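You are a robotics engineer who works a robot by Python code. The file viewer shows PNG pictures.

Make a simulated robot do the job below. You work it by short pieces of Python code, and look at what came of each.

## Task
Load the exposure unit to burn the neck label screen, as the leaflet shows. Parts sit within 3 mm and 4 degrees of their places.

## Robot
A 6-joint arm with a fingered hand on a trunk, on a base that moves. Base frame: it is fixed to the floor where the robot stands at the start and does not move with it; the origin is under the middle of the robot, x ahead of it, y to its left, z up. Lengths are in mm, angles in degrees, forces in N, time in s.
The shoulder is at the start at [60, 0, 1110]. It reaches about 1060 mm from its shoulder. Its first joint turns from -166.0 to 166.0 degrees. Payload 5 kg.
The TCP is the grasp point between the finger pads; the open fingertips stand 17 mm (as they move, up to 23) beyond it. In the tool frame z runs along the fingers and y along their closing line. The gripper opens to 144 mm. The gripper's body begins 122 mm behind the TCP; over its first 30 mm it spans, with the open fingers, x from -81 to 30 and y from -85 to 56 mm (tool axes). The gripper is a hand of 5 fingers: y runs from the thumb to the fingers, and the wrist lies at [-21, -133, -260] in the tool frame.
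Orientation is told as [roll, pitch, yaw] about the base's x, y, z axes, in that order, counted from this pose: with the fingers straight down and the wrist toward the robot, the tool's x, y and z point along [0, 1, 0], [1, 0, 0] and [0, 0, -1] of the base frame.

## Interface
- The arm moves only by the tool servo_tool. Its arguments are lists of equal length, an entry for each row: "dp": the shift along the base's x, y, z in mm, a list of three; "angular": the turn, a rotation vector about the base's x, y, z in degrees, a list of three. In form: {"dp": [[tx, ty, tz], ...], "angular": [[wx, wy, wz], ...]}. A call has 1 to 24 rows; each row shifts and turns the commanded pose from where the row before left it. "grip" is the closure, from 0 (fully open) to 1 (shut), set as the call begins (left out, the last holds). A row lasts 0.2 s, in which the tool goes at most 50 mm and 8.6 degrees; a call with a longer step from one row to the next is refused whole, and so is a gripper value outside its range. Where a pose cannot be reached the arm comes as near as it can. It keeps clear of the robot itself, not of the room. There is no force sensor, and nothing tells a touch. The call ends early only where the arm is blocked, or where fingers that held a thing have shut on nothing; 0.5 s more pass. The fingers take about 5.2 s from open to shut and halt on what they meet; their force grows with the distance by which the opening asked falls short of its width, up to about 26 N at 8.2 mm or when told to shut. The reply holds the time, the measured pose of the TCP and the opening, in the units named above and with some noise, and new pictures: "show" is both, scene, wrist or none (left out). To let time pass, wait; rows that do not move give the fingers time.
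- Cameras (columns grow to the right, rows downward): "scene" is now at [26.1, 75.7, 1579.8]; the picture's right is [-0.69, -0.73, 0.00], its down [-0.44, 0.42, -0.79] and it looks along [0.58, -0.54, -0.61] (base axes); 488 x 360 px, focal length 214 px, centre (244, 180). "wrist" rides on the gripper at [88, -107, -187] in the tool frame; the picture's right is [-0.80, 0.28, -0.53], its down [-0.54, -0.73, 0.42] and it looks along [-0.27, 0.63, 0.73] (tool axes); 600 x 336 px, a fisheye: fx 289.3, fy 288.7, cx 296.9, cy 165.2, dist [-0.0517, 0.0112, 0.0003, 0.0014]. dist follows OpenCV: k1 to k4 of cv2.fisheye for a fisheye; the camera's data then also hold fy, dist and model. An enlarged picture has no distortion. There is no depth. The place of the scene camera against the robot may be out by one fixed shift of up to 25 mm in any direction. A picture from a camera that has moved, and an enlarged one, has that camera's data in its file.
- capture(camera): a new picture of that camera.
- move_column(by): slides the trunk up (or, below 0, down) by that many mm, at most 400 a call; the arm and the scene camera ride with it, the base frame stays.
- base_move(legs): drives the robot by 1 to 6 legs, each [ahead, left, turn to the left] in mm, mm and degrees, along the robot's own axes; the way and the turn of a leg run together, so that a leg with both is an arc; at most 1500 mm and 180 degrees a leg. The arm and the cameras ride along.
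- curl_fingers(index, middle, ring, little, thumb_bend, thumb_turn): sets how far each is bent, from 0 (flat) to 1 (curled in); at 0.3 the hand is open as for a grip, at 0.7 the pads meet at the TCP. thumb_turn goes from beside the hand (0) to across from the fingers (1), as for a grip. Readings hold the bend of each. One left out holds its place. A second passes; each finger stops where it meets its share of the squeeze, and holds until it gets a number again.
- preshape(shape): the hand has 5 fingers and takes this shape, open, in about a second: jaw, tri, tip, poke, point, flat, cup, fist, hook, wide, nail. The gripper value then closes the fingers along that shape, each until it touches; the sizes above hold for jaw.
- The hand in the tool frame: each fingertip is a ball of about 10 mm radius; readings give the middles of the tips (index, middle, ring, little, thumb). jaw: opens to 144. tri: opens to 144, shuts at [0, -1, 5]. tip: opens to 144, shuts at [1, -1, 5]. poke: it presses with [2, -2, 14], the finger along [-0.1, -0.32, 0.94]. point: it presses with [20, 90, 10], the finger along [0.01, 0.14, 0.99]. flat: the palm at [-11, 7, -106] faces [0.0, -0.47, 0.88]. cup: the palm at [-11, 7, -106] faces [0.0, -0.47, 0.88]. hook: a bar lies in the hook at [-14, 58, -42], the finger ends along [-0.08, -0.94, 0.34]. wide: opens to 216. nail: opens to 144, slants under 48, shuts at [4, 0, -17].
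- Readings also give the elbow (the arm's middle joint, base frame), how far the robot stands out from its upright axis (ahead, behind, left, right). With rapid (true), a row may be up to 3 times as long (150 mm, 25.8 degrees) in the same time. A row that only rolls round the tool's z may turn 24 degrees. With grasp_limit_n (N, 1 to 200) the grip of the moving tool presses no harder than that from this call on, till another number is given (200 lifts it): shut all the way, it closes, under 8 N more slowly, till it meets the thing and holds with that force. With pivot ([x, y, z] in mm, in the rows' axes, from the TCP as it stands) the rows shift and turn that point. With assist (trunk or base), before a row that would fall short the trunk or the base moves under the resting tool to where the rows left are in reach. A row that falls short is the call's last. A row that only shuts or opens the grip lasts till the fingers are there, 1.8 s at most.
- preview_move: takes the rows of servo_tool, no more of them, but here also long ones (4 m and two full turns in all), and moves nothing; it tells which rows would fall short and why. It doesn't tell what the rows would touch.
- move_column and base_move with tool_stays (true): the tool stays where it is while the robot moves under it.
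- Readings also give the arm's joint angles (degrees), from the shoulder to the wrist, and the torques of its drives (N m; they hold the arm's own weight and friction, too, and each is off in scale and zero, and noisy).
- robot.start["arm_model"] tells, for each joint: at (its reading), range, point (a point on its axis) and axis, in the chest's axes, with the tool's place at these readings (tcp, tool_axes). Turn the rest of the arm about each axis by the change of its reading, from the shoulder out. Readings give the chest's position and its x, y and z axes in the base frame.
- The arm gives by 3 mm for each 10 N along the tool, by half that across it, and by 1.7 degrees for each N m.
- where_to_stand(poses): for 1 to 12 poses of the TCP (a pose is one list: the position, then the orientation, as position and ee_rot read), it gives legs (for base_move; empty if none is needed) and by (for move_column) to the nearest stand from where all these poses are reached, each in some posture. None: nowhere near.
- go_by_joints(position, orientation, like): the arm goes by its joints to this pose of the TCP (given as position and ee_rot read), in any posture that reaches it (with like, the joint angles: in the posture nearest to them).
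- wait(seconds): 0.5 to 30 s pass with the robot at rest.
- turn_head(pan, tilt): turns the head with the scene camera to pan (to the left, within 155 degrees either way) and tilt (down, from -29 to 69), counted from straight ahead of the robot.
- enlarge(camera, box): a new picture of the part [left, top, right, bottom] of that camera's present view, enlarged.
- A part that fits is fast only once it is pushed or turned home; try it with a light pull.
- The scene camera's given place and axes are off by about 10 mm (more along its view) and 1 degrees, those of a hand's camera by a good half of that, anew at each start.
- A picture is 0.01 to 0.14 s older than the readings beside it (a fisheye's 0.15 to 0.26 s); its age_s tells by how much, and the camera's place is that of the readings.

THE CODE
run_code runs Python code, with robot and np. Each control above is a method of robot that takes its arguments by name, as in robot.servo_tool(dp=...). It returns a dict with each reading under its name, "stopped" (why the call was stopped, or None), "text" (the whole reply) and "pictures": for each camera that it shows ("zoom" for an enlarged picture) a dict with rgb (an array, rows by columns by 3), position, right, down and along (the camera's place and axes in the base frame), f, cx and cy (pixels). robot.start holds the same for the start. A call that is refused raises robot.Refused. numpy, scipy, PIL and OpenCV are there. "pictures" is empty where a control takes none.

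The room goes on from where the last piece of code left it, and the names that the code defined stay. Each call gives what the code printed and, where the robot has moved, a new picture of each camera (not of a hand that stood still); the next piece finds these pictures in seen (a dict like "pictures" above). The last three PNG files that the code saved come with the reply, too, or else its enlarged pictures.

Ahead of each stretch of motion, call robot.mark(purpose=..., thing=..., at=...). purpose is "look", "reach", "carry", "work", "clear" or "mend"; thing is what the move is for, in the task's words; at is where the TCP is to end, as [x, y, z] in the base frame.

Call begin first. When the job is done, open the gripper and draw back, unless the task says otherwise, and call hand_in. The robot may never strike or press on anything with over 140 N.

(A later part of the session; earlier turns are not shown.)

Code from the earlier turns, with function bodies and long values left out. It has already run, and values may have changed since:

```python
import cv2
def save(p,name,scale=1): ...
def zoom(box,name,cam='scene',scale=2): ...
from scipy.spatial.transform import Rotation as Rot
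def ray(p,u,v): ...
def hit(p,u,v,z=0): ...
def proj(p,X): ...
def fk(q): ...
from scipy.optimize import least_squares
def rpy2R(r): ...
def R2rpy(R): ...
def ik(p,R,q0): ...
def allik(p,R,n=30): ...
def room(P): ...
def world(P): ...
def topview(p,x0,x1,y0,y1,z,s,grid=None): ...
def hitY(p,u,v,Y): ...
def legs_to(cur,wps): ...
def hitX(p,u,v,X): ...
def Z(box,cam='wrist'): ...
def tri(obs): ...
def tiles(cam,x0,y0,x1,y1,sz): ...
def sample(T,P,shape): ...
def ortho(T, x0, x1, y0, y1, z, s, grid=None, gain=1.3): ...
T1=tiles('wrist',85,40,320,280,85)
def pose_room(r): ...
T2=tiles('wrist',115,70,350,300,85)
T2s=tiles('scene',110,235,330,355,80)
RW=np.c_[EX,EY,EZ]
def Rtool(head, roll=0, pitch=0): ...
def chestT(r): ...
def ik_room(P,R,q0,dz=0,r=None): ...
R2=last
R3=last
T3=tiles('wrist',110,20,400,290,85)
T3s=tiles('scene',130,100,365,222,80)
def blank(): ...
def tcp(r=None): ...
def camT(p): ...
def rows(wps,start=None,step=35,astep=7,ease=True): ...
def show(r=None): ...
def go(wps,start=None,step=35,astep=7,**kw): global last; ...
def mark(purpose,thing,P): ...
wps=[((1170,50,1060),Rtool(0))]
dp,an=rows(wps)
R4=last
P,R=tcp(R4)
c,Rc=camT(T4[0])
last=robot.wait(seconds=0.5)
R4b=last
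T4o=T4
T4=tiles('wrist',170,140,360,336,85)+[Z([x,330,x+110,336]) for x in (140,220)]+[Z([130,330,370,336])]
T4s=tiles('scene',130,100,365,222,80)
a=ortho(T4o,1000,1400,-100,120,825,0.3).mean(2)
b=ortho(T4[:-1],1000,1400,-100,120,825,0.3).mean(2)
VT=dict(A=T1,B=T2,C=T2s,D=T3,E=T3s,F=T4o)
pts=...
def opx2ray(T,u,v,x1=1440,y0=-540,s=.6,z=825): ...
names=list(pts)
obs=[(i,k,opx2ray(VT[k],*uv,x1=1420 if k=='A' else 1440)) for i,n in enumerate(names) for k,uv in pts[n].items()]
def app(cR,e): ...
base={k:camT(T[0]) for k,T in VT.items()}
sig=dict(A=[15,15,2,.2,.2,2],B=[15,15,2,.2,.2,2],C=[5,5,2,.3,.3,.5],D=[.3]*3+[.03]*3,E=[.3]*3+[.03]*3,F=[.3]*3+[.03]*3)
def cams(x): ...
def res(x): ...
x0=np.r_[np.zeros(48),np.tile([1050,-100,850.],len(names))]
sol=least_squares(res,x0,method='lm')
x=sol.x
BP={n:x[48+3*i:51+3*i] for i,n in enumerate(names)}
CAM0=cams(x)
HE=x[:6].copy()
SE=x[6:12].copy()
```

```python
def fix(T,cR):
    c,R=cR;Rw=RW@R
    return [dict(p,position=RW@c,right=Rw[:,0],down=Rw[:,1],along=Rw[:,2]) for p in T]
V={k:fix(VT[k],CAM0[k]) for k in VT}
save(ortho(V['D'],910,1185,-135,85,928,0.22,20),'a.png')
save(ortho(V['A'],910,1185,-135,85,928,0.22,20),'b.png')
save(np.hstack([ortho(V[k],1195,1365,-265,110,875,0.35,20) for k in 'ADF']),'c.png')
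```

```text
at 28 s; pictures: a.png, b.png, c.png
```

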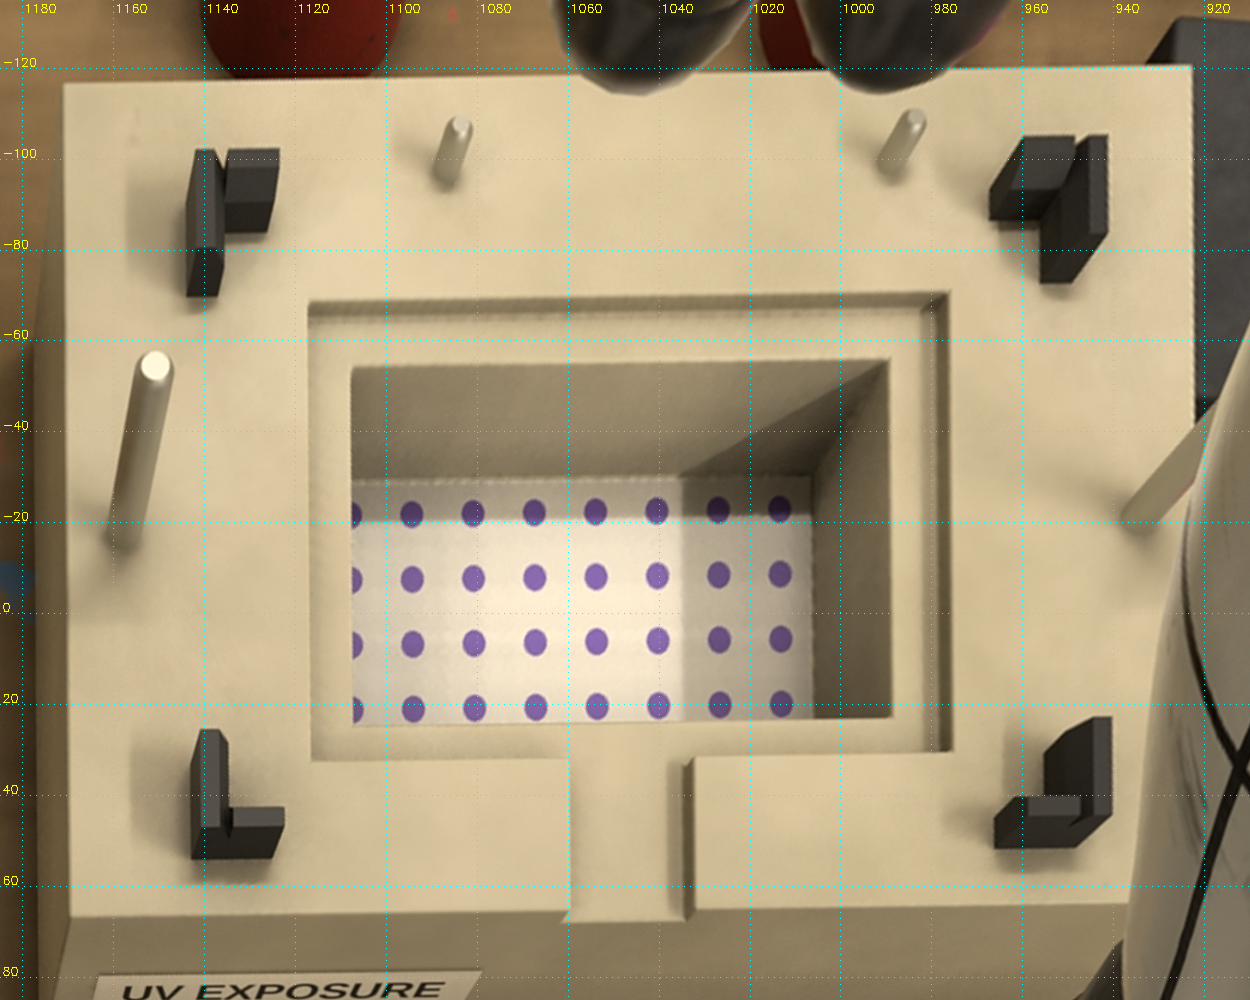

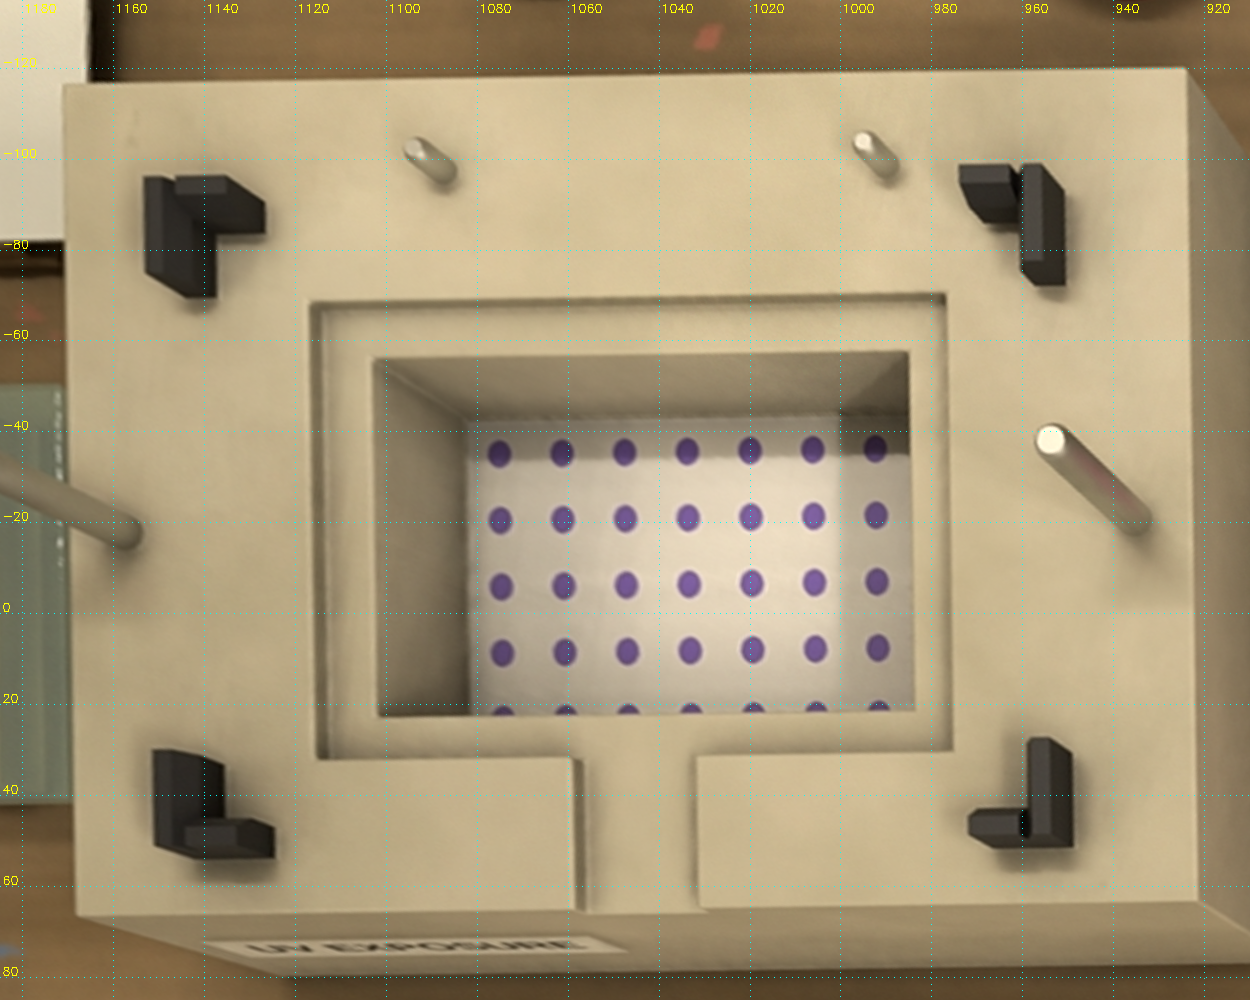

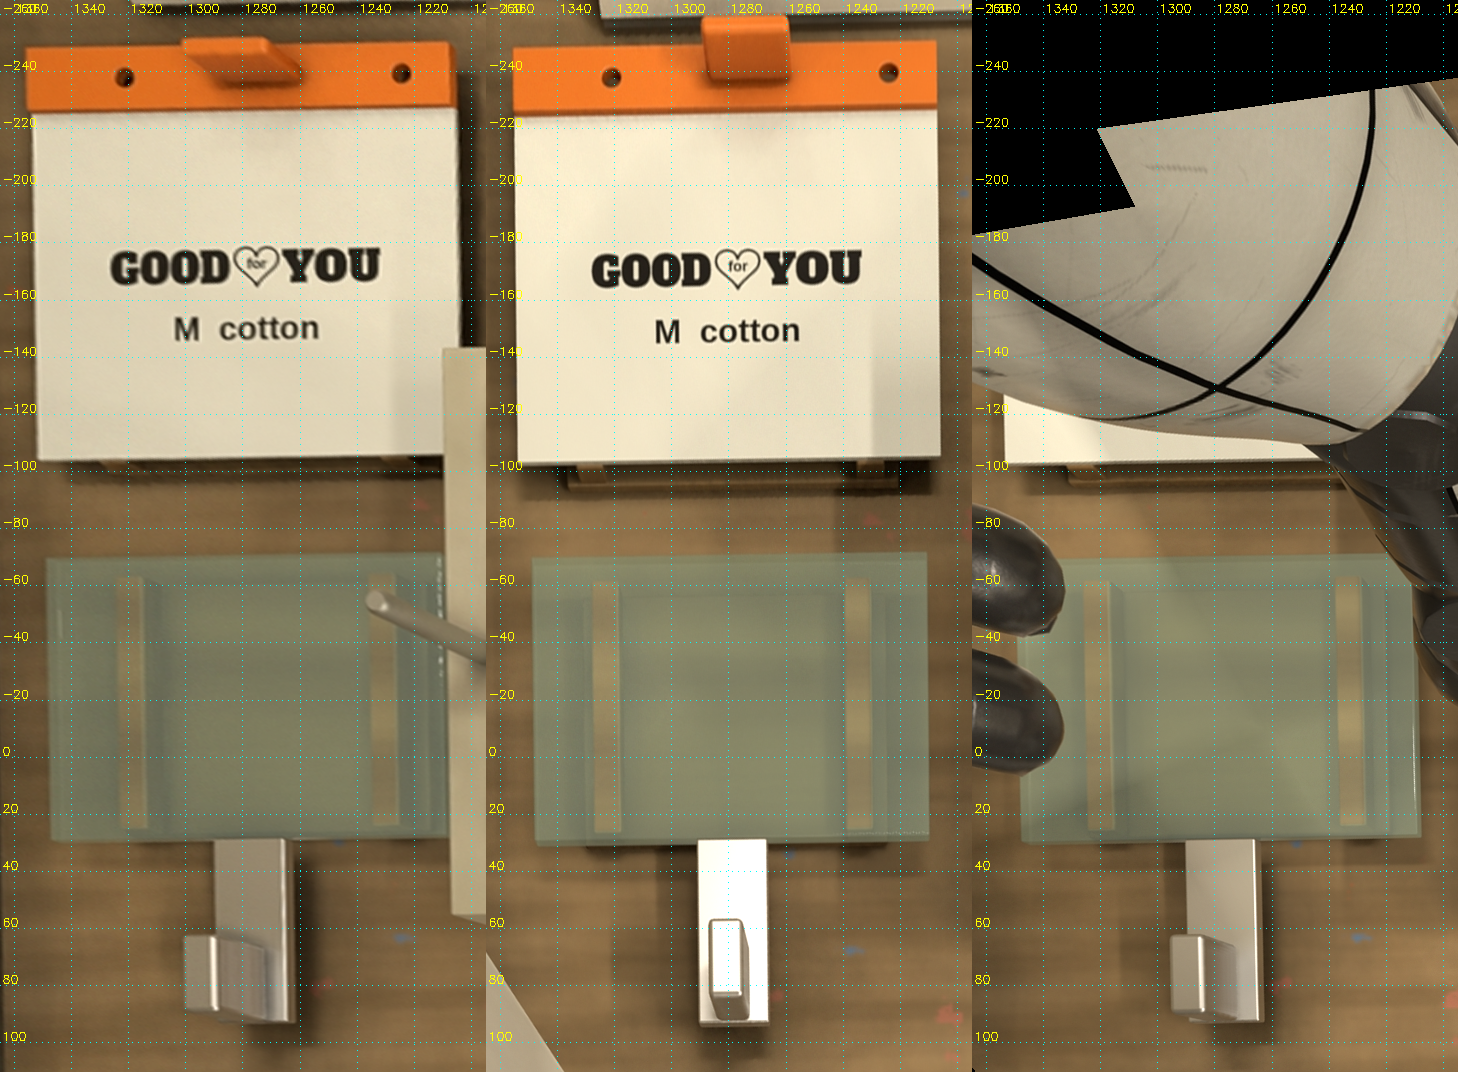

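```python
from scipy.spatial import ConvexHull
from scipy.ndimage import gaussian_filter1d
import time
class G:
    def __init__(s): s.X=[];s.t=[];s.r=[];s.tag=[];s.sol=[]
    def line(s,a,b,n,tag='',r=0,m=.1):
        a=np.array(a,float);b=np.array(b,float);u=np.linspace(m,1-m,n) if n>1 else np.array([.5])
        s.X.append(a+u[:,None]*(b-a));s.t.append(np.tile((b-a)/np.linalg.norm(b-a),(n,1)));s.r.append(np.full(n,r));s.tag+=[tag]*n
    def poly(s,P,z,n,tag='',close=True,m=.1):
        for i in range(len(P)-(0 if close else 1)):
            s.line((*P[i],z),(*P[(i+1)%len(P)],z),n[i] if hasattr(n,'__len__') else n,tag,m=m)
    def circ(s,c,r,n,tag='',ry=None):
        a=(np.arange(n)+.5)*2*np.pi/n;ry=ry or r
        s.X.append(np.array(c)+np.c_[r*np.cos(a),ry*np.sin(a),0*a]);t=np.c_[-r*np.sin(a),ry*np.cos(a),0*a];s.t.append(t/np.linalg.norm(t,axis=1)[:,None]);s.r.append(np.zeros(n));s.tag+=[tag]*n
    def cyl(s,x,y,z0,z1,r,n,tag='',m=.2):
        for sg in (1,-1): s.line((x,y,z0),(x,y,z1),n,tag,sg*r,m=m)
        s.sol.append(('c',x,y,z0,z1,r))
    def solid(s,x0,x1,y0,y1,z0,z1): s.sol.append(('b',x0,x1,y0,y1,z0,z1))
    def box(s,x0,x1,y0,y1,z0,z1,nx,ny,nz,tag='',bottom=True,m=.1):
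        P=rect(x0,x1,y0,y1);s.poly(P,z1,[nx,ny,nx,ny],tag,m=m)
        if bottom: s.poly(P,z0,[nx,ny,nx,ny],tag+'_b',m=m)
        if nz:
            for p in P: s.line((*p,z0),(*p,z1),nz,tag+'_v',m=.25)
        s.solid(x0,x1,y0,y1,z0,z1)
    def done(s):
        s.X=np.vstack(s.X);s.t=np.vstack(s.t);s.r=np.concatenate(s.r);s.tag=np.array(s.tag);return s
    def hulls(s):
        out=[]
        for o in s.sol:
            if o[0]=='b': Vv=[(x,y,z) for x in o[1:3] for y in o[3:5] for z in o[5:7]]
            elif o[0]=='c': Vv=[(o[1]+o[5]*np.cos(a),o[2]+o[5]*np.sin(a),z) for a in np.arange(16)*np.pi/8 for z in o[3:5]]
            else: Vv=o[1]
            out.append(np.unique(ConvexHull(np.array(Vv,float)).equations.round(6),axis=0))
        return out
def rect(x0,x1,y0,y1): return [(x0,y0),(x1,y0),(x1,y1),(x0,y1)]
def m_unit(d):
    g=G();W,yb,yf,H,rx,ry,rd,s=[d[k] for k in ('W','yb','yf','H','rx','ry','rd','s')];wx,wy=d['wx'],d['wy']
    g.poly([(s,yf),(W,yf),(W,-yb),(-W,-yb),(-W,yf),(-s,yf),(-s,ry),(-rx,ry),(-rx,-ry),(rx,-ry),(rx,ry),(s,ry)],0,[10,18,24,18,10,4,6,10,14,10,6,4],'top',m=.06)
    g.poly(rect(-wx,wx,-wy,wy),-rd,10,'well')
    g.poly(rect(-W,W,-yb,yf),-H,10,'bot')
    for p in rect(-W,W,-yb,yf): g.line((*p,0),(*p,-H),6,'vert')
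    for sx in (1,-1):
        g.solid(sx*rx,sx*W,-yb,yf,-H,0);g.solid(sx*s,sx*W,ry,yf,-H,0);g.solid(sx*wx,sx*W,-yb,yf,-H,-rd)
        g.cyl(sx*d['tx'],0,0,d['th'],d['tr'],8,'tall');g.circ((sx*d['tx'],0,d['th']),d['tr2'],8,'talltop')
        for sy in (1,-1):
            xi,xo,yi,yo,bh,ch=[d[k] for k in ('xi','xo','yi','yo','bh','ch')]
            for B,Tp,n in ((rect(xi,xo,d['y0'],yo),rect(xi+ch,xo,d['y0'],yo),[1,4,1,4]),(rect(d['x0'],xi,yi,yo),rect(d['x0'],xi,yi+ch,yo),[2,1,2,1])):
                B=[(sx*a,sy*b) for a,b in B];Tp=[(sx*a,sy*b) for a,b in Tp]
                g.poly(B,0,n,'br',m=.25);g.poly(Tp,bh,n,'br',m=.25)
                for a,b in zip(B,Tp): g.line((*a,0),(*b,bh),2,'br',m=.3)
                g.sol.append(('h',[(*a,0) for a in B]+[(*a,bh) for a in Tp]))
    g.solid(-W,W,-yb,-ry,-H,0);g.solid(-W,W,-yb,-wy,-H,-rd);g.solid(-W,W,wy,yf,-H,-rd);g.solid(-W,W,-yb,yf,-H,-d['dz'])
    for k in ('p1','p2'): g.cyl(d[k],-d['py'],0,d['ph'],d['pr'],4,'pin');g.circ((d[k],-d['py'],d['ph']),d['pr2'],6,'pintop')
    for i in range(8):
        for j in range(5): g.circ(((i-3.5)*d['dx']+d['dx0'],(j-2)*d['dy']+d['dy0'],-d['dz']),d['dr'],4,'dot',d['dry'])
    return g.done()
def m_glass(d):
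    g=G();g.box(-d['a'],d['a'],-d['b'],d['b'],-d['t'],0,16,12,0,'glass',m=.05)
    g.box(-d['s'],d['s'],d['b'],d['L'],-d['t'],-d['st'],3,8,0,'strip')
    g.box(-d['hw'],d['hw'],d['h0'],d['h1'],0,d['hh'],2,4,3,'handle',bottom=False,m=.25)
    return g.done()
def m_film(d):
    g=G();a=d['a']
    g.poly([(-a,d['y1']),(-a,d['L']),(a,d['L']),(a,d['y1'])],-d['t'],14,'sheet',close=False,m=.05);g.solid(-a,a,d['y1'],d['L'],-d['t']-.9,-d['t'])
    g.box(-a,a,-d['y0'],d['y1'],-d['t'],0,14,3,0,'strip',bottom=False)
    for k in ('p1','p2'): g.circ((d[k],0,0),d['hr'],12,'hole')
    g.box(d['tx']-d['tw'],d['tx']+d['tw'],-d['tt'],d['tt'],0,d['th'],4,1,3,'tab',bottom=False,m=.2)
    return g.done()
def m_frame(d):
    g=G();a,b,h,w=d['a'],d['b'],d['h'],d['w']
    g.poly(rect(-a,a,-b,b),h,[18,14,18,14],'out',m=.04);g.poly(rect(-a,a,-b,b),0,[18,14,18,14],'bot',m=.04);g.poly(rect(-a+w,a-w,-b+w,b-w),h,[14,10,14,10],'in',m=.05)
    g.poly(rect(-a+w,a-w,-b+w,b-w),d['mz'],[10,8,10,8],'mesh')
    for p in rect(-a,a,-b,b): g.line((*p,0),(*p,h),3,'vert',m=.25)
    for s in (1,-1): g.solid(s*(a-w),s*a,-b,b,0,h);g.solid(-a,a,s*(b-w),s*b,0,h)
    g.solid(-a,a,-b,b,0,max(d['mz'],.9))
    return g.done()
def m_foam(d):
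    g=G();a,b,h,n,w=d['a'],d['b'],d['h'],d['n'],d['w']
    P=[(-a,-b),(-n,-b),(-n,-w),(n,-w),(n,-b),(a,-b),(a,b),(n,b),(n,w),(-n,w),(-n,b),(-a,b)];N=[6,3,4,3,6,10]*2
    g.poly(P,h,N,'top',m=.15);g.poly(P,0,N,'bot',m=.15)
    for p in P: g.line((*p,0),(*p,h),3,'vert',m=.25)
    g.solid(-a,-n,-b,b,0,h);g.solid(n,a,-b,b,0,h);g.solid(-a,a,-w,w,0,h)
    return g.done()
def m_board(d):
    g=G();g.box(-d['a'],d['a'],-d['b'],d['b'],-d['t'],0,24,10,0,'board',m=.04)
    for s in (1,-1): g.circ((s*d['hx'],0,0),d['hr'],14,'hole');g.cyl(s*d['px'],0,0,d['ph'],d['pr'],5,'pin');g.circ((s*d['px'],0,d['ph']),d['pr2'],6,'pintop')
    g.box(-d['hw'],d['hw'],-d['hl'],d['hl'],0,d['hh'],2,5,3,'handle',m=.25)
    return g.done()
def m_weight(d):
    g=G();g.circ((0,0,d['h']),d['r'],36,'top');g.circ((0,0,0),d['r'],36,'bot');g.circ((0,0,d['h']),d['hr'],12,'hole');g.cyl(0,0,0,d['h'],d['r'],6,'side');return g.done()
def Rz(a): return Rot.from_euler('z',a,degrees=True).as_matrix()
MOD=dict(unit=m_unit,glass=m_glass,film=m_film,frame=m_frame,foam=m_foam,board=m_board,w1=m_weight,w2=m_weight)
DIM=dict(unit=dict(W=124,yb=98.5,yf=84,H=70,rx=70.4,ry=50.4,rd=4.5,s=13.8,wx=60,wy=40,tx=111.4,th=46,tr=3.7,tr2=2.8,xi=90,xo=96.6,yi=65.5,yo=72,bh=14,ch=2.6,y0=52,x0=78.6,p1=41.3,p2=-56.3,py=79.3,ph=10,pr=2.6,pr2=1.7,dx=15,dy=16,dx0=0,dy0=0,dz=50,dr=2.9,dry=3.1),
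 glass=dict(a=69,b=49,t=4,s=12,L=112.5,st=.3,hw=5.6,h0=86.5,h1=112.3,hh=20),
 film=dict(a=74,y0=11.2,y1=12,L=133,t=2,p1=41.3,p2=-56.3,hr=3.3,tx=-7.5,tw=15,tt=2.8,th=17),
 frame=dict(a=88.8,b=64.2,h=20,w=17.3,mz=1),foam=dict(a=70,b=45,h=22,n=17.5,w=25),
 board=dict(a=124,b=49.4,t=9,hx=111.4,hr=4.6,px=59,ph=18,pr=3.3,pr2=2.3,hw=7,hl=25,hh=25),w1=dict(r=26,h=29,hr=4.4))
DIM['w2']=DIM['w1']
POSE=dict(unit=(np.array([1046.2,-19.2,928.]),Rz(.8)),glass=(np.array([1279.2,-21.2,874.]),Rz(.7)),film=(np.array([1280.5,-238.2,875.5]),Rz(.9)),frame=(np.array([807,17.2,859.5]),Rz(-.3)),foam=(np.array([828.6,-126,859.5]),Rz(-4)),board=(np.array([836.6,-335.5,871.]),Rz(86.5)),w1=(np.array([1103.4,-201.4,859.]),Rz(0)),w2=(np.array([961.7,-196,859.5]),Rz(0)))
def geom(n): return MOD[n](DIM[n])
def vis(Xw,c,poses,shr=.3):
    ok=np.ones(len(Xw),bool)
    for n,(t,R) in poses.items():
        X=(Xw-t)@R;D=(c-t)@R-X
        for E in geom(n).hulls():
            a=X@E[:,:3].T+E[:,3]+shr;b=D@E[:,:3].T
            with np.errstate(all='ignore'): s=-a/b
            lo=np.where(b<0,s,-np.inf).max(1);hi=np.where(b>0,s,np.inf).min(1)
            ok&=~(np.maximum(lo,0)<np.minimum(hi,1))
    return ok
def edgepts(n,pose,c):
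    g=geom(n);X=g.X@pose[1].T+pose[0];t=g.t@pose[1].T
    d=X-c;d/=np.linalg.norm(d,axis=1)[:,None];nn=np.cross(d,t);sn=np.linalg.norm(nn,axis=1);nn/=sn[:,None]
    return g,X-g.r[:,None]*nn,t,nn,sn
def samp(T,Proom):
    sh=Proom.shape[:-1];P=Proom.reshape(-1,3)@RW.T
    return sample(T,P,(sh[0],int(np.prod(sh[1:])))).reshape(sh+(3,))
def measure(view,n,w=2.0,thr=6,skip=()):
    T=fix(view['T'],view['cam']);c,Rc=view['cam'];pose=view['poses'][n]
    g,X,t,nn,sn=edgepts(n,pose,c);ok=vis(X,c,view['poses'])&(sn>.15)&~np.isin(g.tag,list(skip))
    if 'mask' in view: ok&=view['mask'](X,view)
    idx=np.where(ok)[0]
    if len(idx)==0: return idx,np.zeros((0,3)),np.zeros(0)
    px=np.linalg.norm(X[idx]-c,axis=1).mean()/min(1700,T[0]['f']);ds=px/2
    s=np.arange(-int(w/ds)-6,int(w/ds)+7)*ds;u=np.linspace(-1,1,5)
    tl=np.where(np.isin(g.tag[idx],['dot','hole','pintop','talltop']),.5,1.2)
    P=X[idx,None,None]+s[None,:,None,None]*nn[idx,None,None]+u[None,None,:,None]*(t[idx]*tl[:,None])[:,None,None]
    I=samp(T,P);valid=(I.sum(-1)>0).all((1,2));I=I.mean(2)
    gr=np.linalg.norm(gaussian_filter1d(I,1.5,axis=1,order=1),axis=2)*2
    sc=gr*np.exp(-.5*(s/(w*.8))**2);pk=np.zeros_like(sc,bool);pk[:,1:-1]=(gr[:,1:-1]>=gr[:,:-2])&(gr[:,1:-1]>gr[:,2:]);pk[:,:6]=False;pk[:,-6:]=False
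    k=np.clip(np.argmax(sc*pk,1),1,len(s)-2);i=np.arange(len(idx));a,b,e=gr[i,k-1],gr[i,k],gr[i,k+1]
    off=s[k]+ds*.5*(a-e)/np.minimum(a-2*b+e,-1e-6)
    good=valid&pk[i,k]&(b>thr)
    d=(X[idx]+off[:,None]*nn[idx]-c)@Rc;d/=np.linalg.norm(d,axis=1)[:,None]
    return idx[good],d[good],(np.clip(b/25,.3,1)/(0.08+.5*px))[good]
def eres(g,pose,cam,m):
    idx,d,w=m;X=g.X[idx]@pose[1].T+pose[0];t=g.t[idx]@pose[1].T;nn=np.cross(d@cam[1].T,t);nn/=np.linalg.norm(nn,axis=1)[:,None]
    return ((X-cam[0])*nn).sum(1)-g.r[idx]
def look(view,C,half,size=1100,gain=1.3,draw=(),meas=None,extra=None,asp=1.0):
    c=view['cam'][0];C=np.array(C,float);a=C-c;D=np.linalg.norm(a);a/=D;r=np.cross(a,[0,0,1.]);r/=np.linalg.norm(r);dn=np.cross(a,r)
    Hh=int(size*asp);k=size/2/half
    U,Vv=np.meshgrid((np.arange(size)+.5-size/2)/k,(np.arange(Hh)+.5-Hh/2)/k)
    im=np.clip(samp(fix(view['T'],view['cam']),C+U[...,None]*r+Vv[...,None]*dn)*gain,0,255).astype(np.uint8)
    def pr(X): X=np.atleast_2d(X)-c;z=X@a;return np.c_[X@r/z*D*k+size/2,X@dn/z*D*k+Hh/2]
    def dots(X,col,rad=1.5):
        for q in pr(X):
            if np.abs(q).max()<5000: cv2.circle(im,tuple(((q-.5)*16).astype(int).tolist()),int(rad*16),col,-1,cv2.LINE_AA,4)
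    for n in draw:
        g,X,t,nn,sn=edgepts(n,view['poses'][n],c);ok=vis(X,c,view['poses'])
        if 'mask' in view: ok&=view['mask'](X,view)
        dots(X[ok],(0,255,0) if n=='unit' else (0,255,255))
        if meas and n in meas: dots(c+meas[n][1]@view['cam'][1].T*D,(255,0,0),1)
    if extra is not None: dots(np.array(extra,float),(255,255,0),2)
    view['unproj']=lambda u,v:view['cam'][1].T@((C+(u-size/2)/k*r+(v-Hh/2)/k*dn)-c)
    return im
VT['F']=T4[:-1]+[T4[-1]]
VW={k:dict(T=VT[k],raw=camT(VT[k][0]),cam=CAM0[k],poses=POSE,kind='s' if k in 'CE' else 'w') for k in VT}
VW['G']=dict(T=T4s,raw=camT(T4s[0]),cam=app(camT(T4s[0]),SE),poses=POSE,kind='s')
t0=time.time();M={n:measure(VW['G'],n,3) for n in POSE};print(time.time()-t0,{n:len(m[0]) for n,m in M.items()})
save(look(VW['G'],(1040,-90,880),360,1500,draw=list(POSE),meas=M,asp=.6),'a.png')
```

```text
0.2228560447692871 {'unit': 454, 'glass': 131, 'film': 108, 'frame': 165, 'foam': 111, 'board': 192, 'w1': 61, 'w2': 58}
at 28 s; pictures: a.png
```

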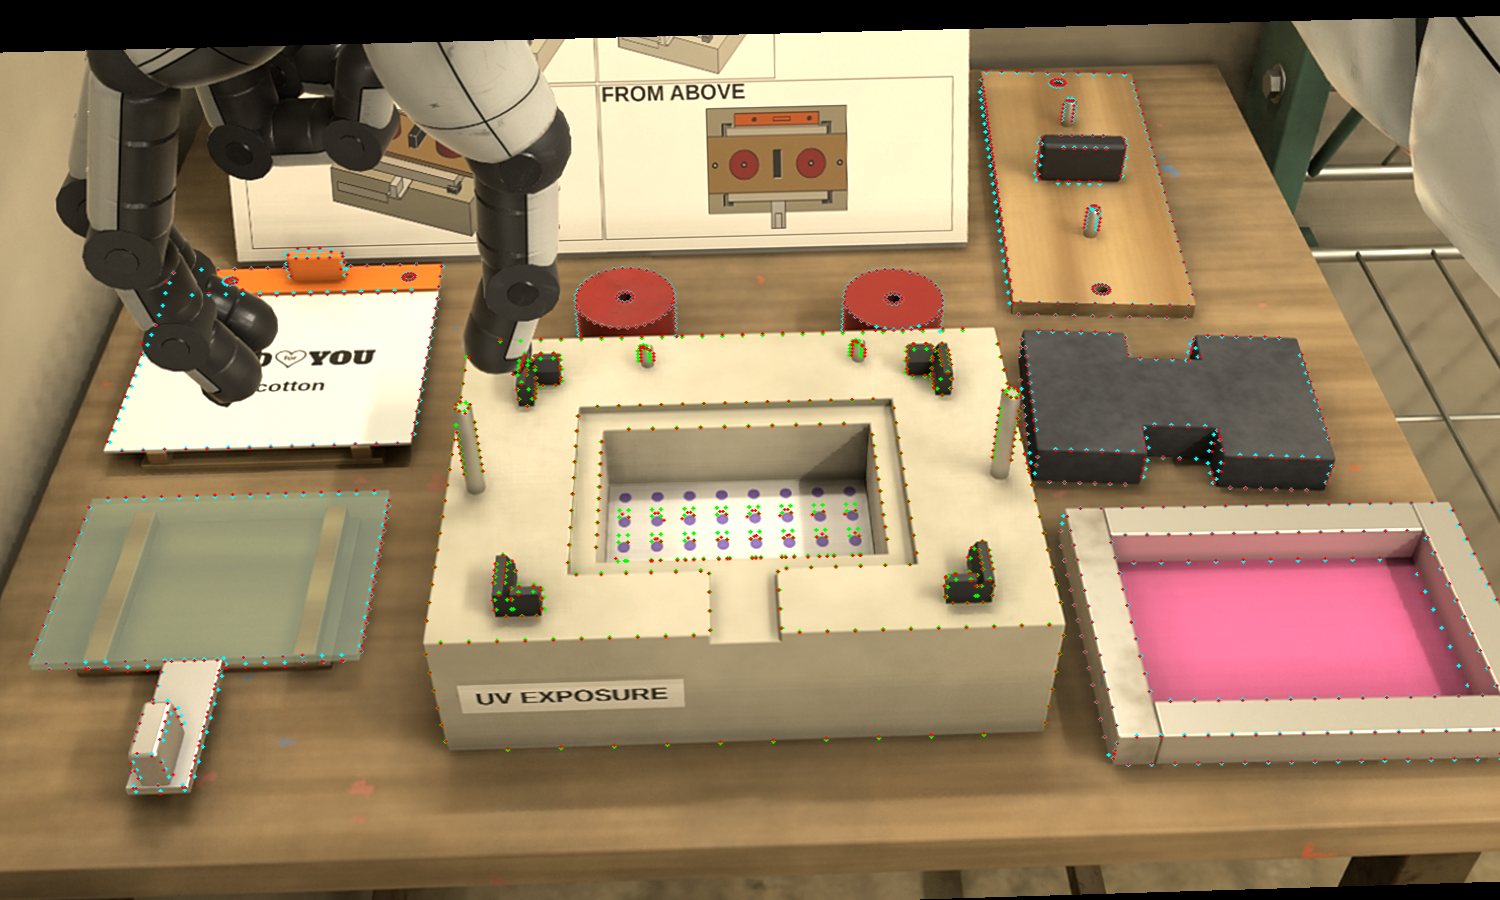

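```python
for k,uv,xx in (('D',(779,508),-52.5),('A',(499,454),52.5)):
    c=CAM0[k][0];P=np.array([1185-uv[0]*.22,-135+uv[1]*.22,928]);tu,Ru=POSE['unit'];cl=(c-tu)@Ru;Pl=(P-tu)@Ru
    print(cl+(Pl-cl)*(xx-cl[0])/(Pl[0]-cl[0]))
DIM['unit']['dz']=56
def hand_caps(r):
    tips=np.array(r['fingertips']);C=[]
    for i,mcp in enumerate([(12,38,-100),(-14,42,-96),(-38,38,-100),(-62,32,-108)]):
        tp=tips[i]
        if tp[2]>-45: mid=np.array([(tp[0]+mcp[0])/2,.5*tp[1]+42,-42]);C+=[(tp,mid,14),(mid,np.array(mcp),17)]
        else: mid=np.array([tp[0],15,-40]);C+=[(tp,mid,20),(mid,np.array(mcp),22)]
    th=tips[4];b=np.array([3,-42,-140.]);m=np.array([0,.5*th[1]-35,-65])
    C+=[(th,m,15),(m,b,27),(np.array([-20,20,-110.]),np.array([-20,-70,-180.]),46),(np.array([-20,-70,-180.]),np.array([-21,-133,-260.]),55)]
    return C
def hand_mask(X,view):
    P,R=view['tcp'];c=view['cam'][0];ok=np.ones(len(X),bool);d=X-c;L=np.linalg.norm(d,axis=1);d=d/L[:,None]
    caps=list(view['caps'])+([(np.array([88,-112,-195.]),np.array([30,-120,-215.]),32)] if view['kind']=='s' else [])
    for a,b,rad in caps:
        for u in np.linspace(0,1,8):
            S=P+R@(a+u*(b-a))-c;s=np.clip(d@S,0,L);ok&=np.linalg.norm(S-s[:,None]*d,axis=1)>rad
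    return ok
CT=[]
def addCT(r,p):
    P,R=tcp(r);c,Rc=camT(p);CT.append((R.T@(c-P),R.T@Rc,Rc.T@(P-c)))
for rr,p in ((R2,T2[0]),(R3,T3[0]),(R4,T4o[0]),(R4b,T4[0])): addCT(rr,p)
print(np.array([c[2] for c in CT]))
def cam2tcp(raw):
    Rm=Rot.from_matrix([c[1] for c in CT]).mean().as_matrix();return raw[0]+raw[1]@np.mean([c[2] for c in CT],0),raw[1]@Rm.T
for k,rr,wk in (('A',robot.start,'A'),('B',R2,'B'),('C',R2,'B'),('D',R3,'D'),('E',R3,'D'),('F',R4b,'F'),('G',R4b,'F')):
    VW[k].update(tcp=cam2tcp(VW[wk]['raw']),caps=hand_caps(rr),mask=hand_mask,read=rr)
SIG=dict(A=[15,15,3,.3,.3,2],B=[15,15,3,.3,.3,2],C=[5,5,2,.3,.3,.5])
def bundle(keys,objs,dims=True,w=2.0,nfev=12):
    global HE,SE
    Ms={k:{n:measure(VW[k],n,w,skip=VW[k].get('skip',{}).get(n,())) for n in objs if n in VW[k].get('use',objs)} for k in keys}
    dk=[(n,k) for n in objs if n!='w2' for k in DIM[n]] if dims else []
    d0=np.array([DIM[n][k] for n,k in dk],float);cam0={k:VW[k]['cam'] for k in keys};p0={n:POSE[n] for n in objs}
    nk,no=len(keys),len(objs);cache={}
    def unpack(x):
        C={k:app(cam0[k],x[12+6*j:18+6*j]) for j,k in enumerate(keys)};o=12+6*nk
        Pz={n:(p0[n][0]+x[o+4*j:o+4*j+3],Rz(x[o+4*j+3])@p0[n][1]) for j,n in enumerate(objs)}
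        for (n,k),v in zip(dk,d0+x[o+4*no:]): DIM[n][k]=float(v)
        return C,Pz
    def gg(n):
        key=(n,tuple(DIM[n].values()))
        if key not in cache: cache[key]=geom(n)
        return cache[key]
    def dev(k,C,x):
        c,R=app(VW[k]['raw'],x[:6] if VW[k]['kind']=='w' else x[6:12]);return np.r_[C[k][0]-c,Rot.from_matrix(C[k][1]@R.T).as_rotvec(degrees=True)]
    def f(x):
        C,Pz=unpack(x);e=np.concatenate([eres(gg(n),Pz[n],C[k],m)*m[2] for k in keys for n,m in Ms[k].items()])
        e=np.sign(e)*np.sqrt(np.log1p(e*e))*.7
        pr=[dev(k,C,x)/SIG.get(k,[.2,.2,.2,.03,.03,.03]) for k in keys]
        return np.r_[e,np.concatenate(pr),x[:6]/[6,6,6,.6,.6,.6],x[6:12]/[20,20,20,1,1,1],x[12+6*nk:12+6*nk+4*no]/50,x[12+6*nk+4*no:]/3]
    x=np.r_[HE,SE,np.zeros(6*nk+4*no+len(dk))]
    s=least_squares(f,x,max_nfev=nfev,x_scale='jac',diff_step=None);x=s.x;C,Pz=unpack(x)
    HE,SE=x[:6].copy(),x[6:12].copy();POSE.update(Pz)
    for k in keys: VW[k]['cam']=C[k];VW[k]['M']=Ms[k]
    cov=np.linalg.pinv(s.jac.T@s.jac)
    return dict(cost=s.cost,sd=np.sqrt(np.diag(cov))[:12],dev={k:dev(k,C,x) for k in keys},med={k:float(np.median(np.abs(np.concatenate([eres(gg(n),Pz[n],C[k],m) for n,m in Ms[k].items()])))) for k in keys})
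def pp(p):
    e=Rot.from_matrix(p[1]).as_euler('ZYX',degrees=True);return '%s yaw %.2f tilt(zaxis) %s'%(p[0],e[0],np.degrees(p[1][:2,2]))
t0=time.time()
for w in (3,2,1.2):
    o=bundle(list('ABCDEFG'),list(POSE),w=w,nfev=8);print(time.time()-t0,o['cost'],HE,SE)
print(o)
for n in POSE: print(n,pp(POSE[n]),{k:round(v,2) for k,v in DIM[n].items()})
save(look(VW['D'],(1140,-70,900),240,1400,draw=list(POSE),meas=VW['D']['M'],asp=.7),'a.png')
```

```text
[-52.5  -33.46 -41.41]
[ 52.5  -32.01 -40.94]
[[ -1.14  50.14 227.85]
 [ -0.33  48.99 227.22]
 [ -0.38  47.99 227.82]
 [ -0.36  47.94 227.86]]
6.331881999969482 700.3938083221066 [ 1.41 -2.95  5.58 -0.19  0.52 -0.41] [ -4.21 -20.39 -16.56  -0.63   0.54   0.04]
10.935613870620728 496.60879457170284 [ 1.22 -2.96  5.74 -0.2   0.52 -0.42] [ -4.22 -20.42 -16.37  -0.65   0.54   0.04]
14.837823152542114 337.18932129307206 [ 1.2  -2.84  5.78 -0.19  0.51 -0.43] [ -4.16 -20.24 -16.43  -0.65   0.54   0.03]
{'cost': np.float64(337.18932129307206), 'sd': array([2.9 , 2.32, 3.78, 0.23, 0.18, 0.3 , 2.34, 3.6 , 3.94, 0.04, 0.28, 0.31]), 'dev': {'A': array([ 3.01,  0.88, -1.35,  0.12,  0.01, -0.02]), 'B': array([-7.29, 10.09, -2.46,  0.07,  0.  ,  1.42]), 'C': array([-0.36, -1.52, -1.29,  0.01, -0.  , -0.  ]), 'D': array([-0.01, -0.  , -0.07, -0.  , -0.03, -0.04]), 'E': array([-0.,  0.,  0.,  0., -0., -0.]), 'F': array([ 0.01,  0.  ,  0.08, -0.04, -0.  ,  0.04]), 'G': array([ 0.  , -0.  ,  0.01, -0.  ,  0.  ,  0.  ])}, 'med': {'A': 0.10875061596886582, 'B': 0.09233418235754698, 'C': 0.08246607987637211, 'D': 0.09271046332715294, 'E': 0.08510522202592385, 'F': 0.09064076855820247, 'G': 0.09446283193341287}}
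unit [1046.52  -19.57  926.13] yaw 0.42 tilt(zaxis) [0. 0.] {'W': 123.61, 'yb': 98.83, 'yf': 83.92, 'H': 68.78, 'rx': 70.29, 'ry': 50.42, 'rd': 5.01, 's': 13.69, 'wx': 59.69, 'wy': 39.78, 'tx': 110.95, 'th': 46.5, 'tr': 3.95, 'tr2': 2.81, 'xi': 89.97, 'xo': 96.8, 'yi': 65.21, 'yo': 71.89, 'bh': 13.37, 'ch': 2.7, 'y0': 51.18, 'x0': 78.81, 'p1': 39.67, 'p2': -57.42, 'py': 78.3, 'ph': 11.05, 'pr': 3.0, 'pr2': 1.75, 'dx': 15.2, 'dy': 16.17, 'dx0': -0.28, 'dy0': -3.32, 'dz': 59.7, 'dr': 2.1, 'dry': 3.87}
glass [1279.87  -23.28  871.22] yaw 0.42 tilt(zaxis) [0. 0.] {'a': 69.71, 'b': 50.31, 't': 0.95, 's': 12.05, 'L': 113.66, 'st': -0.99, 'hw': 5.47, 'h0': 87.84, 'h1': 112.54, 'hh': 22.3}
film [1281.36 -240.5   871.72] yaw 0.44 tilt(zaxis) [0. 0.] {'a': 74.67, 'y0': 11.02, 'y1': 12.88, 'L': 132.28, 't': 2.23, 'p1': 39.66, 'p2': -57.6, 'hr': 3.33, 'tx': -9.08, 'tw': 14.67, 'tt': 2.72, 'th': 16.17}
frame [807.88  17.98 857.89] yaw -0.52 tilt(zaxis) [0. 0.] {'a': 88.88, 'b': 64.03, 'h': 18.73, 'w': 17.17, 'mz': 0.65}
foam [ 829.18 -124.61  857.38] yaw -4.79 tilt(zaxis) [0. 0.] {'a': 70.3, 'b': 45.57, 'h': 20.89, 'n': 18.25, 'w': 25.58}
board [ 835.57 -335.78  865.43] yaw 86.19 tilt(zaxis) [0. 0.] {'a': 123.83, 'b': 49.45, 't': 8.97, 'hx': 110.9, 'hr': 4.6, 'px': 59.56, 'ph': 18.19, 'pr': 4.05, 'pr2': 2.73, 'hw': 6.79, 'hl': 24.0, 'hh': 24.49}
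w1 [1102.97 -202.36  856.65] yaw 7.86 tilt(zaxis) [0. 0.] {'r': 25.66, 'h': 27.77, 'hr': 4.51}
w2 [ 961.38 -196.46  856.68] yaw 2.91 tilt(zaxis) [0. 0.] {'r': 25.66, 'h': 27.77, 'hr': 4.51}
at 28 s; pictures: a.png
```

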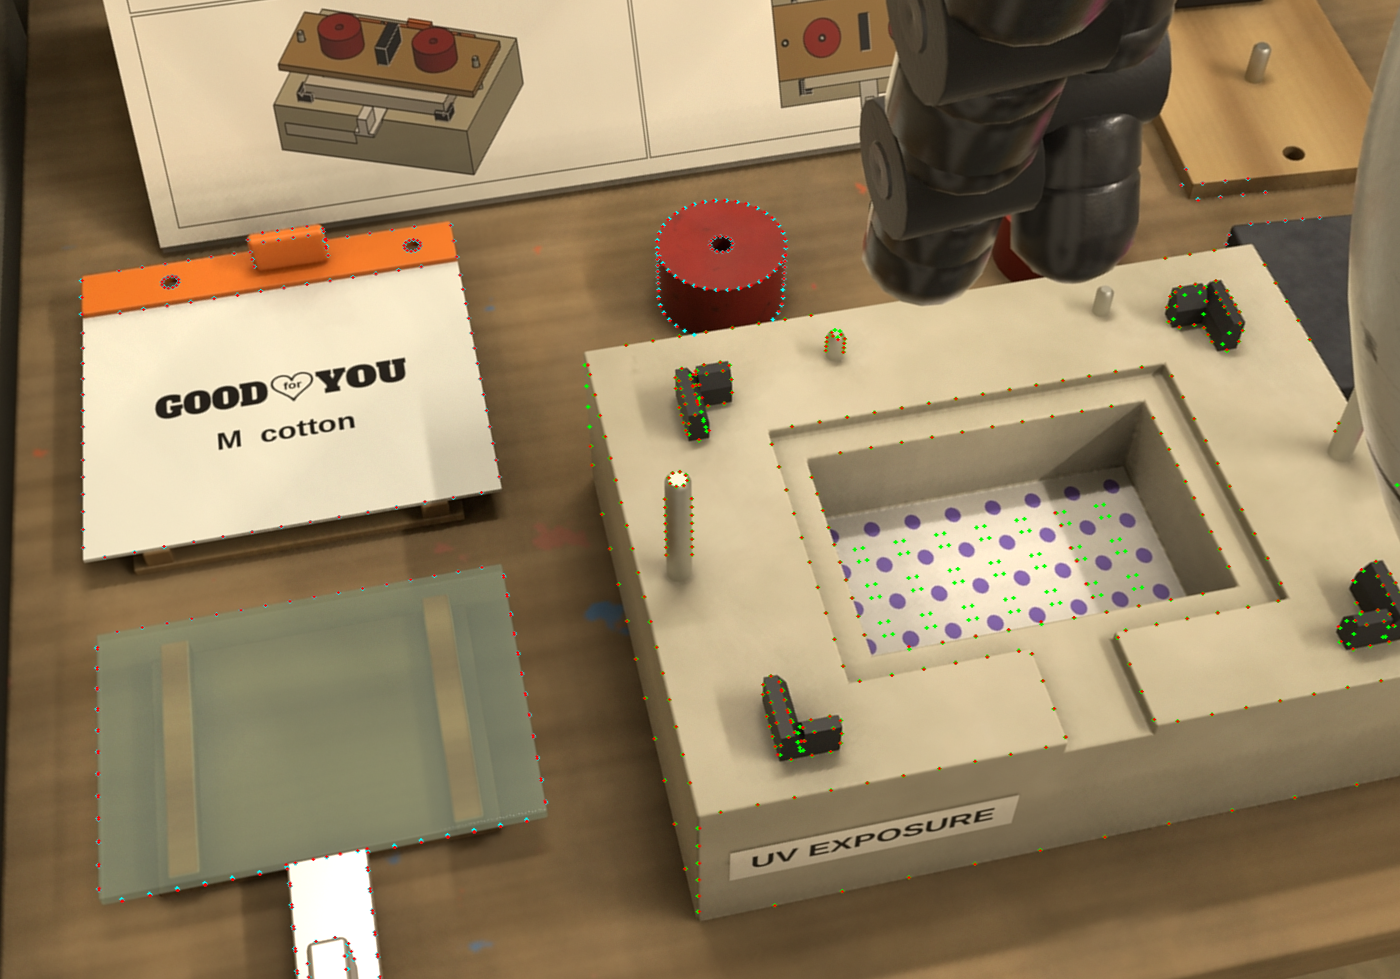

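```python
DIM['unit'].update(dz=41,dx=15,dy=16,dx0=0,dy0=0,dr=2.9,dry=3.1)
DIM['glass'].update(a=69,b=49.2,t=4.8,st=0,L=112.5,h0=86.7,h1=111.5,hh=21)
POSE['glass']=(np.array([1279.8,-22.2,872.2]),Rz(.42))
_measure0=measure
def measure(view,n,w=2.0,thr=6,skip=()):
    idx,d,wt=_measure0(view,n,w,thr,skip)
    if n=='glass' and len(idx):
        g=geom(n);t,R=view['poses'][n];cl=(view['cam'][0]-t)@R;X=g.X[idx];out=np.cross(g.t[idx],[0,0,1.])
        keep=~((g.tag[idx]=='glass')&(((cl-X)*out).sum(1)>0));return idx[keep],d[keep],wt[keep]
    return idx,d,wt
for w in (2,1.2,1.0):
    o=bundle(list('ABCDEFG'),list(POSE),w=w,nfev=8);print(o['cost'],HE,SE)
for n in ('unit','glass'): print(n,pp(POSE[n]),{k:round(v,2) for k,v in DIM[n].items()})
def tipring(view,rad=10,which=(0,1,4)):
    P,R=view['tcp'];c=view['cam'][0];out=[]
    for i in which:
        S=P+R@np.array(view['read']['fingertips'][i]);a=(S-c)/np.linalg.norm(S-c);e1=np.cross(a,[0,0,1]);e1/=np.linalg.norm(e1);e2=np.cross(a,e1)
        out+=[S]+[S+rad*(np.cos(t)*e1+np.sin(t)*e2) for t in np.arange(24)*np.pi/12]
    return out
save(look(VW['F'],VW['F']['tcp'][0]+[0,0,15],70,1100,gain=2,extra=tipring(VW['F'])),'a.png')
save(look(VW['G'],VW['G']['tcp'][0]+[0,0,15],80,1100,gain=1.6,extra=tipring(VW['G']),asp=.7),'b.png')
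```

```text
457.8207695308684 [ 1.21 -2.88  5.44 -0.18  0.54 -0.41] [ -4.07 -20.32 -16.73  -0.64   0.53   0.04]
274.6945283790614 [ 1.04 -2.51  5.61 -0.16  0.52 -0.43] [ -3.74 -19.91 -16.76  -0.64   0.52   0.01]
224.4357155414433 [ 0.96 -2.39  5.68 -0.16  0.52 -0.44] [ -3.62 -19.84 -16.84  -0.64   0.51   0.  ]
unit [1046.3   -19.89  925.29] yaw 0.45 tilt(zaxis) [0. 0.] {'W': 123.84, 'yb': 99.01, 'yf': 84.07, 'H': 68.89, 'rx': 70.42, 'ry': 50.51, 'rd': 5.02, 's': 13.71, 'wx': 59.8, 'wy': 39.85, 'tx': 111.15, 'th': 46.61, 'tr': 3.95, 'tr2': 2.81, 'xi': 90.16, 'xo': 96.98, 'yi': 65.34, 'yo': 72.01, 'bh': 13.39, 'ch': 2.71, 'y0': 51.28, 'x0': 78.97, 'p1': 39.73, 'p2': -57.53, 'py': 78.43, 'ph': 11.1, 'pr': 3.01, 'pr2': 1.75, 'dx': 14.64, 'dy': 15.48, 'dx0': 0.07, 'dy0': 0.02, 'dz': 38.86, 'dr': 2.65, 'dry': 3.2}
glass [1279.81  -23.09  872.3 ] yaw 0.37 tilt(zaxis) [0. 0.] {'a': 69.35, 'b': 49.5, 't': 4.21, 's': 12.09, 'L': 113.67, 'st': 0.79, 'hw': 5.49, 'h0': 87.68, 'h1': 112.44, 'hh': 20.72}
at 28 s; pictures: a.png, b.png
```

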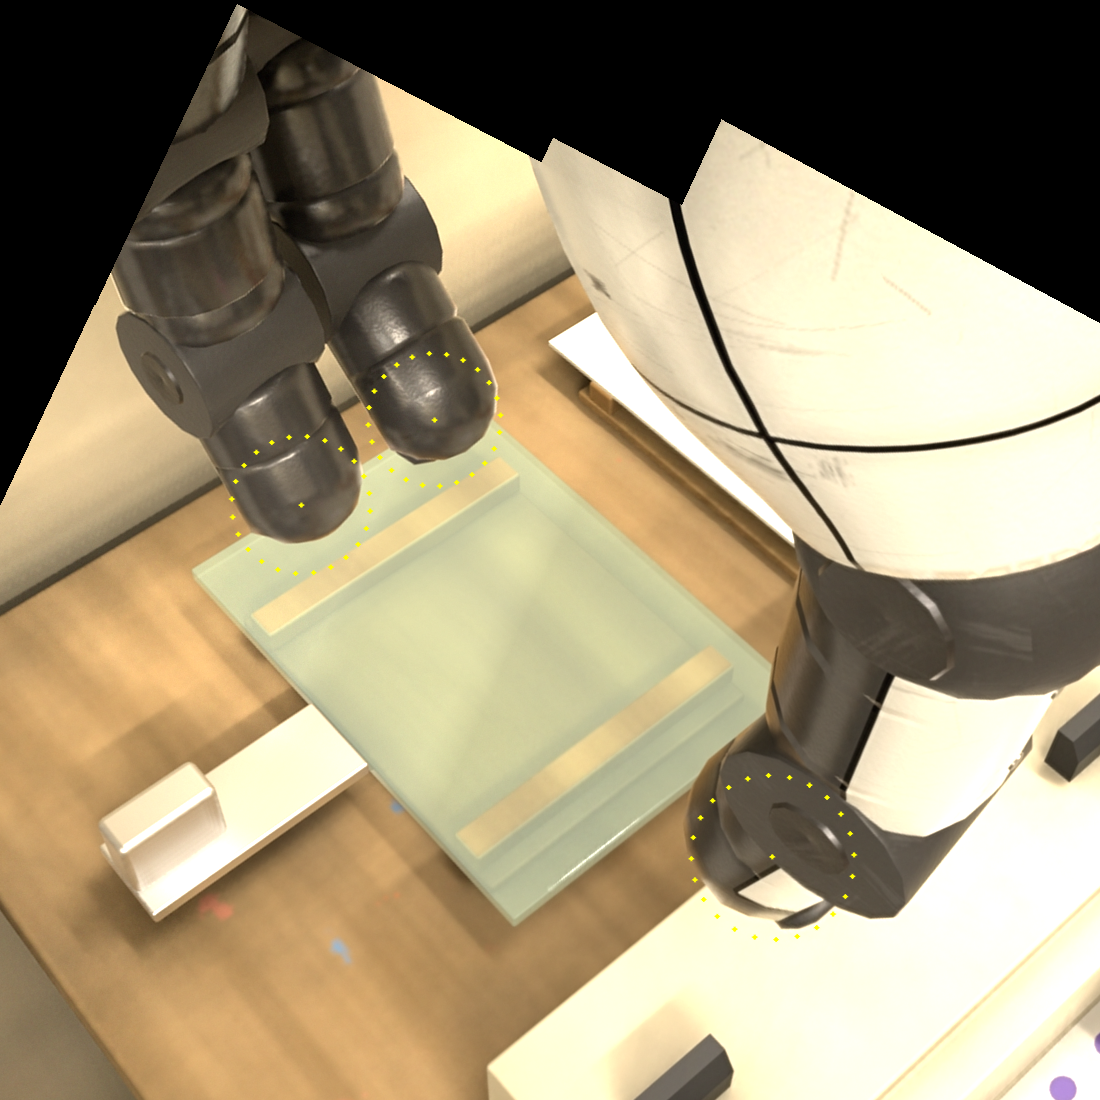

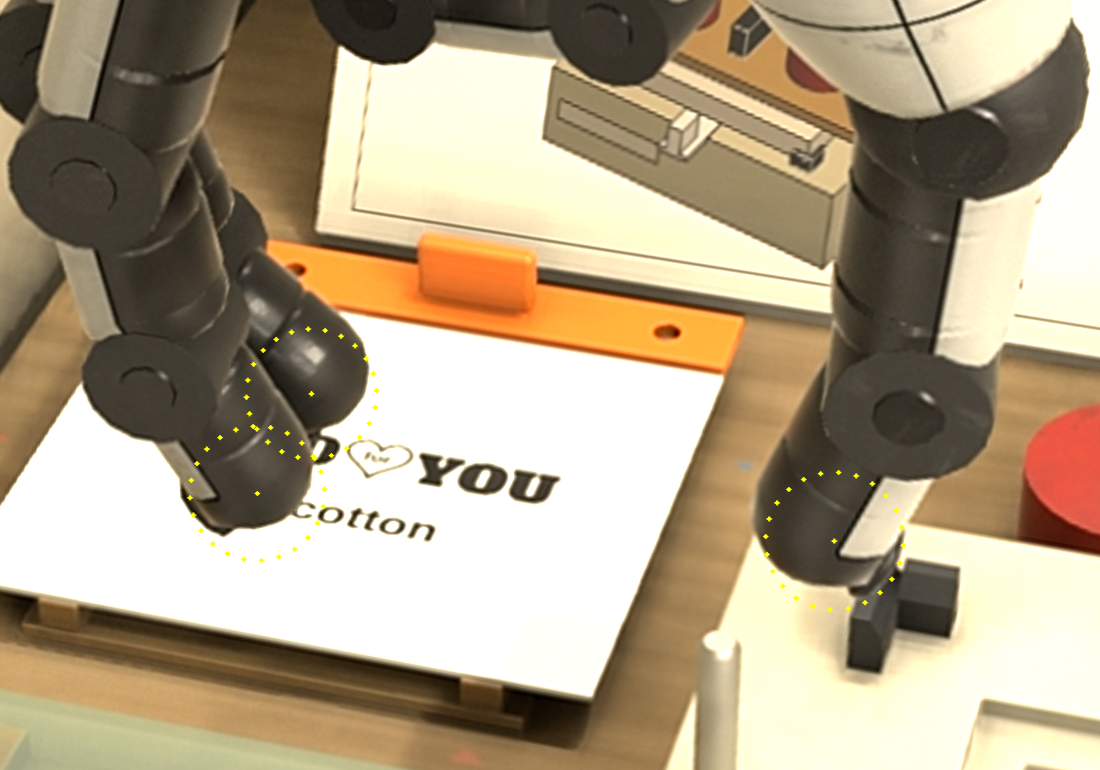

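```python
TIPOBS=[('F',0,VW['F']['unproj'](299,479)),('F',1,VW['F']['unproj'](433,400)),('F',4,VW['F']['unproj'](768,836)),('G',0,VW['G']['unproj'](248,467)),('G',1,VW['G']['unproj'](307,370)),('G',4,VW['G']['unproj'](826,513))]
def tri2(obs):
    A=np.zeros((3,3));b=np.zeros(3)
    for v,d in obs:
        d=v['cam'][1]@d;d=d/np.linalg.norm(d);Mx=np.eye(3)-np.outer(d,d);A+=Mx;b+=Mx@v['cam'][0]
    X=np.linalg.solve(A,b);return X,[round(float(np.linalg.norm(np.cross(X-v['cam'][0],v['cam'][1]@d/np.linalg.norm(d)))),2) for v,d in obs]
P,R=VW['F']['tcp']
for i in (0,1,4):
    X,e=tri2([(VW[k],d) for k,j,d in TIPOBS if j==i]);print(i,R.T@(X-P),R4b['fingertips'][i],e)
Rm=Rot.from_matrix([c[1] for c in CT]).mean().as_matrix();print('HE in tool',Rm@HE[:3],Rm@HE[3:],'cam in tool',-Rm@np.mean([c[2] for c in CT],0))
print(P,tcp(R4b)[0])
save(look(VW['E'],VW['E']['tcp'][0]+[0,0,15],90,1000,gain=1.6,extra=tipring(VW['E'])),'a.png')
save(look(VW['D'],VW['D']['tcp'][0]+[0,-70,0],50,800,gain=2,extra=tipring(VW['D'])),'b.png')
```

```text
0 [10.79 43.58  1.9 ] [12.0, 41.9, 5.5] [0.11, 0.11]
1 [-13.04  42.66   0.78] [-12.7, 42.1, 4.8] [0.21, 0.21]
4 [  1.34 -42.35  -1.65] [0.6, -43.4, 3.7] [0.34, 0.34]
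HE in tool [-0.98  5.57  2.64] [-0.04 -0.7  -0.02] cam in tool [  86.62 -107.02 -187.78]
[1168.83   49.47 1060.27] [1169.6    49.72 1060.6 ]
at 28 s; pictures: a.png, b.png
```

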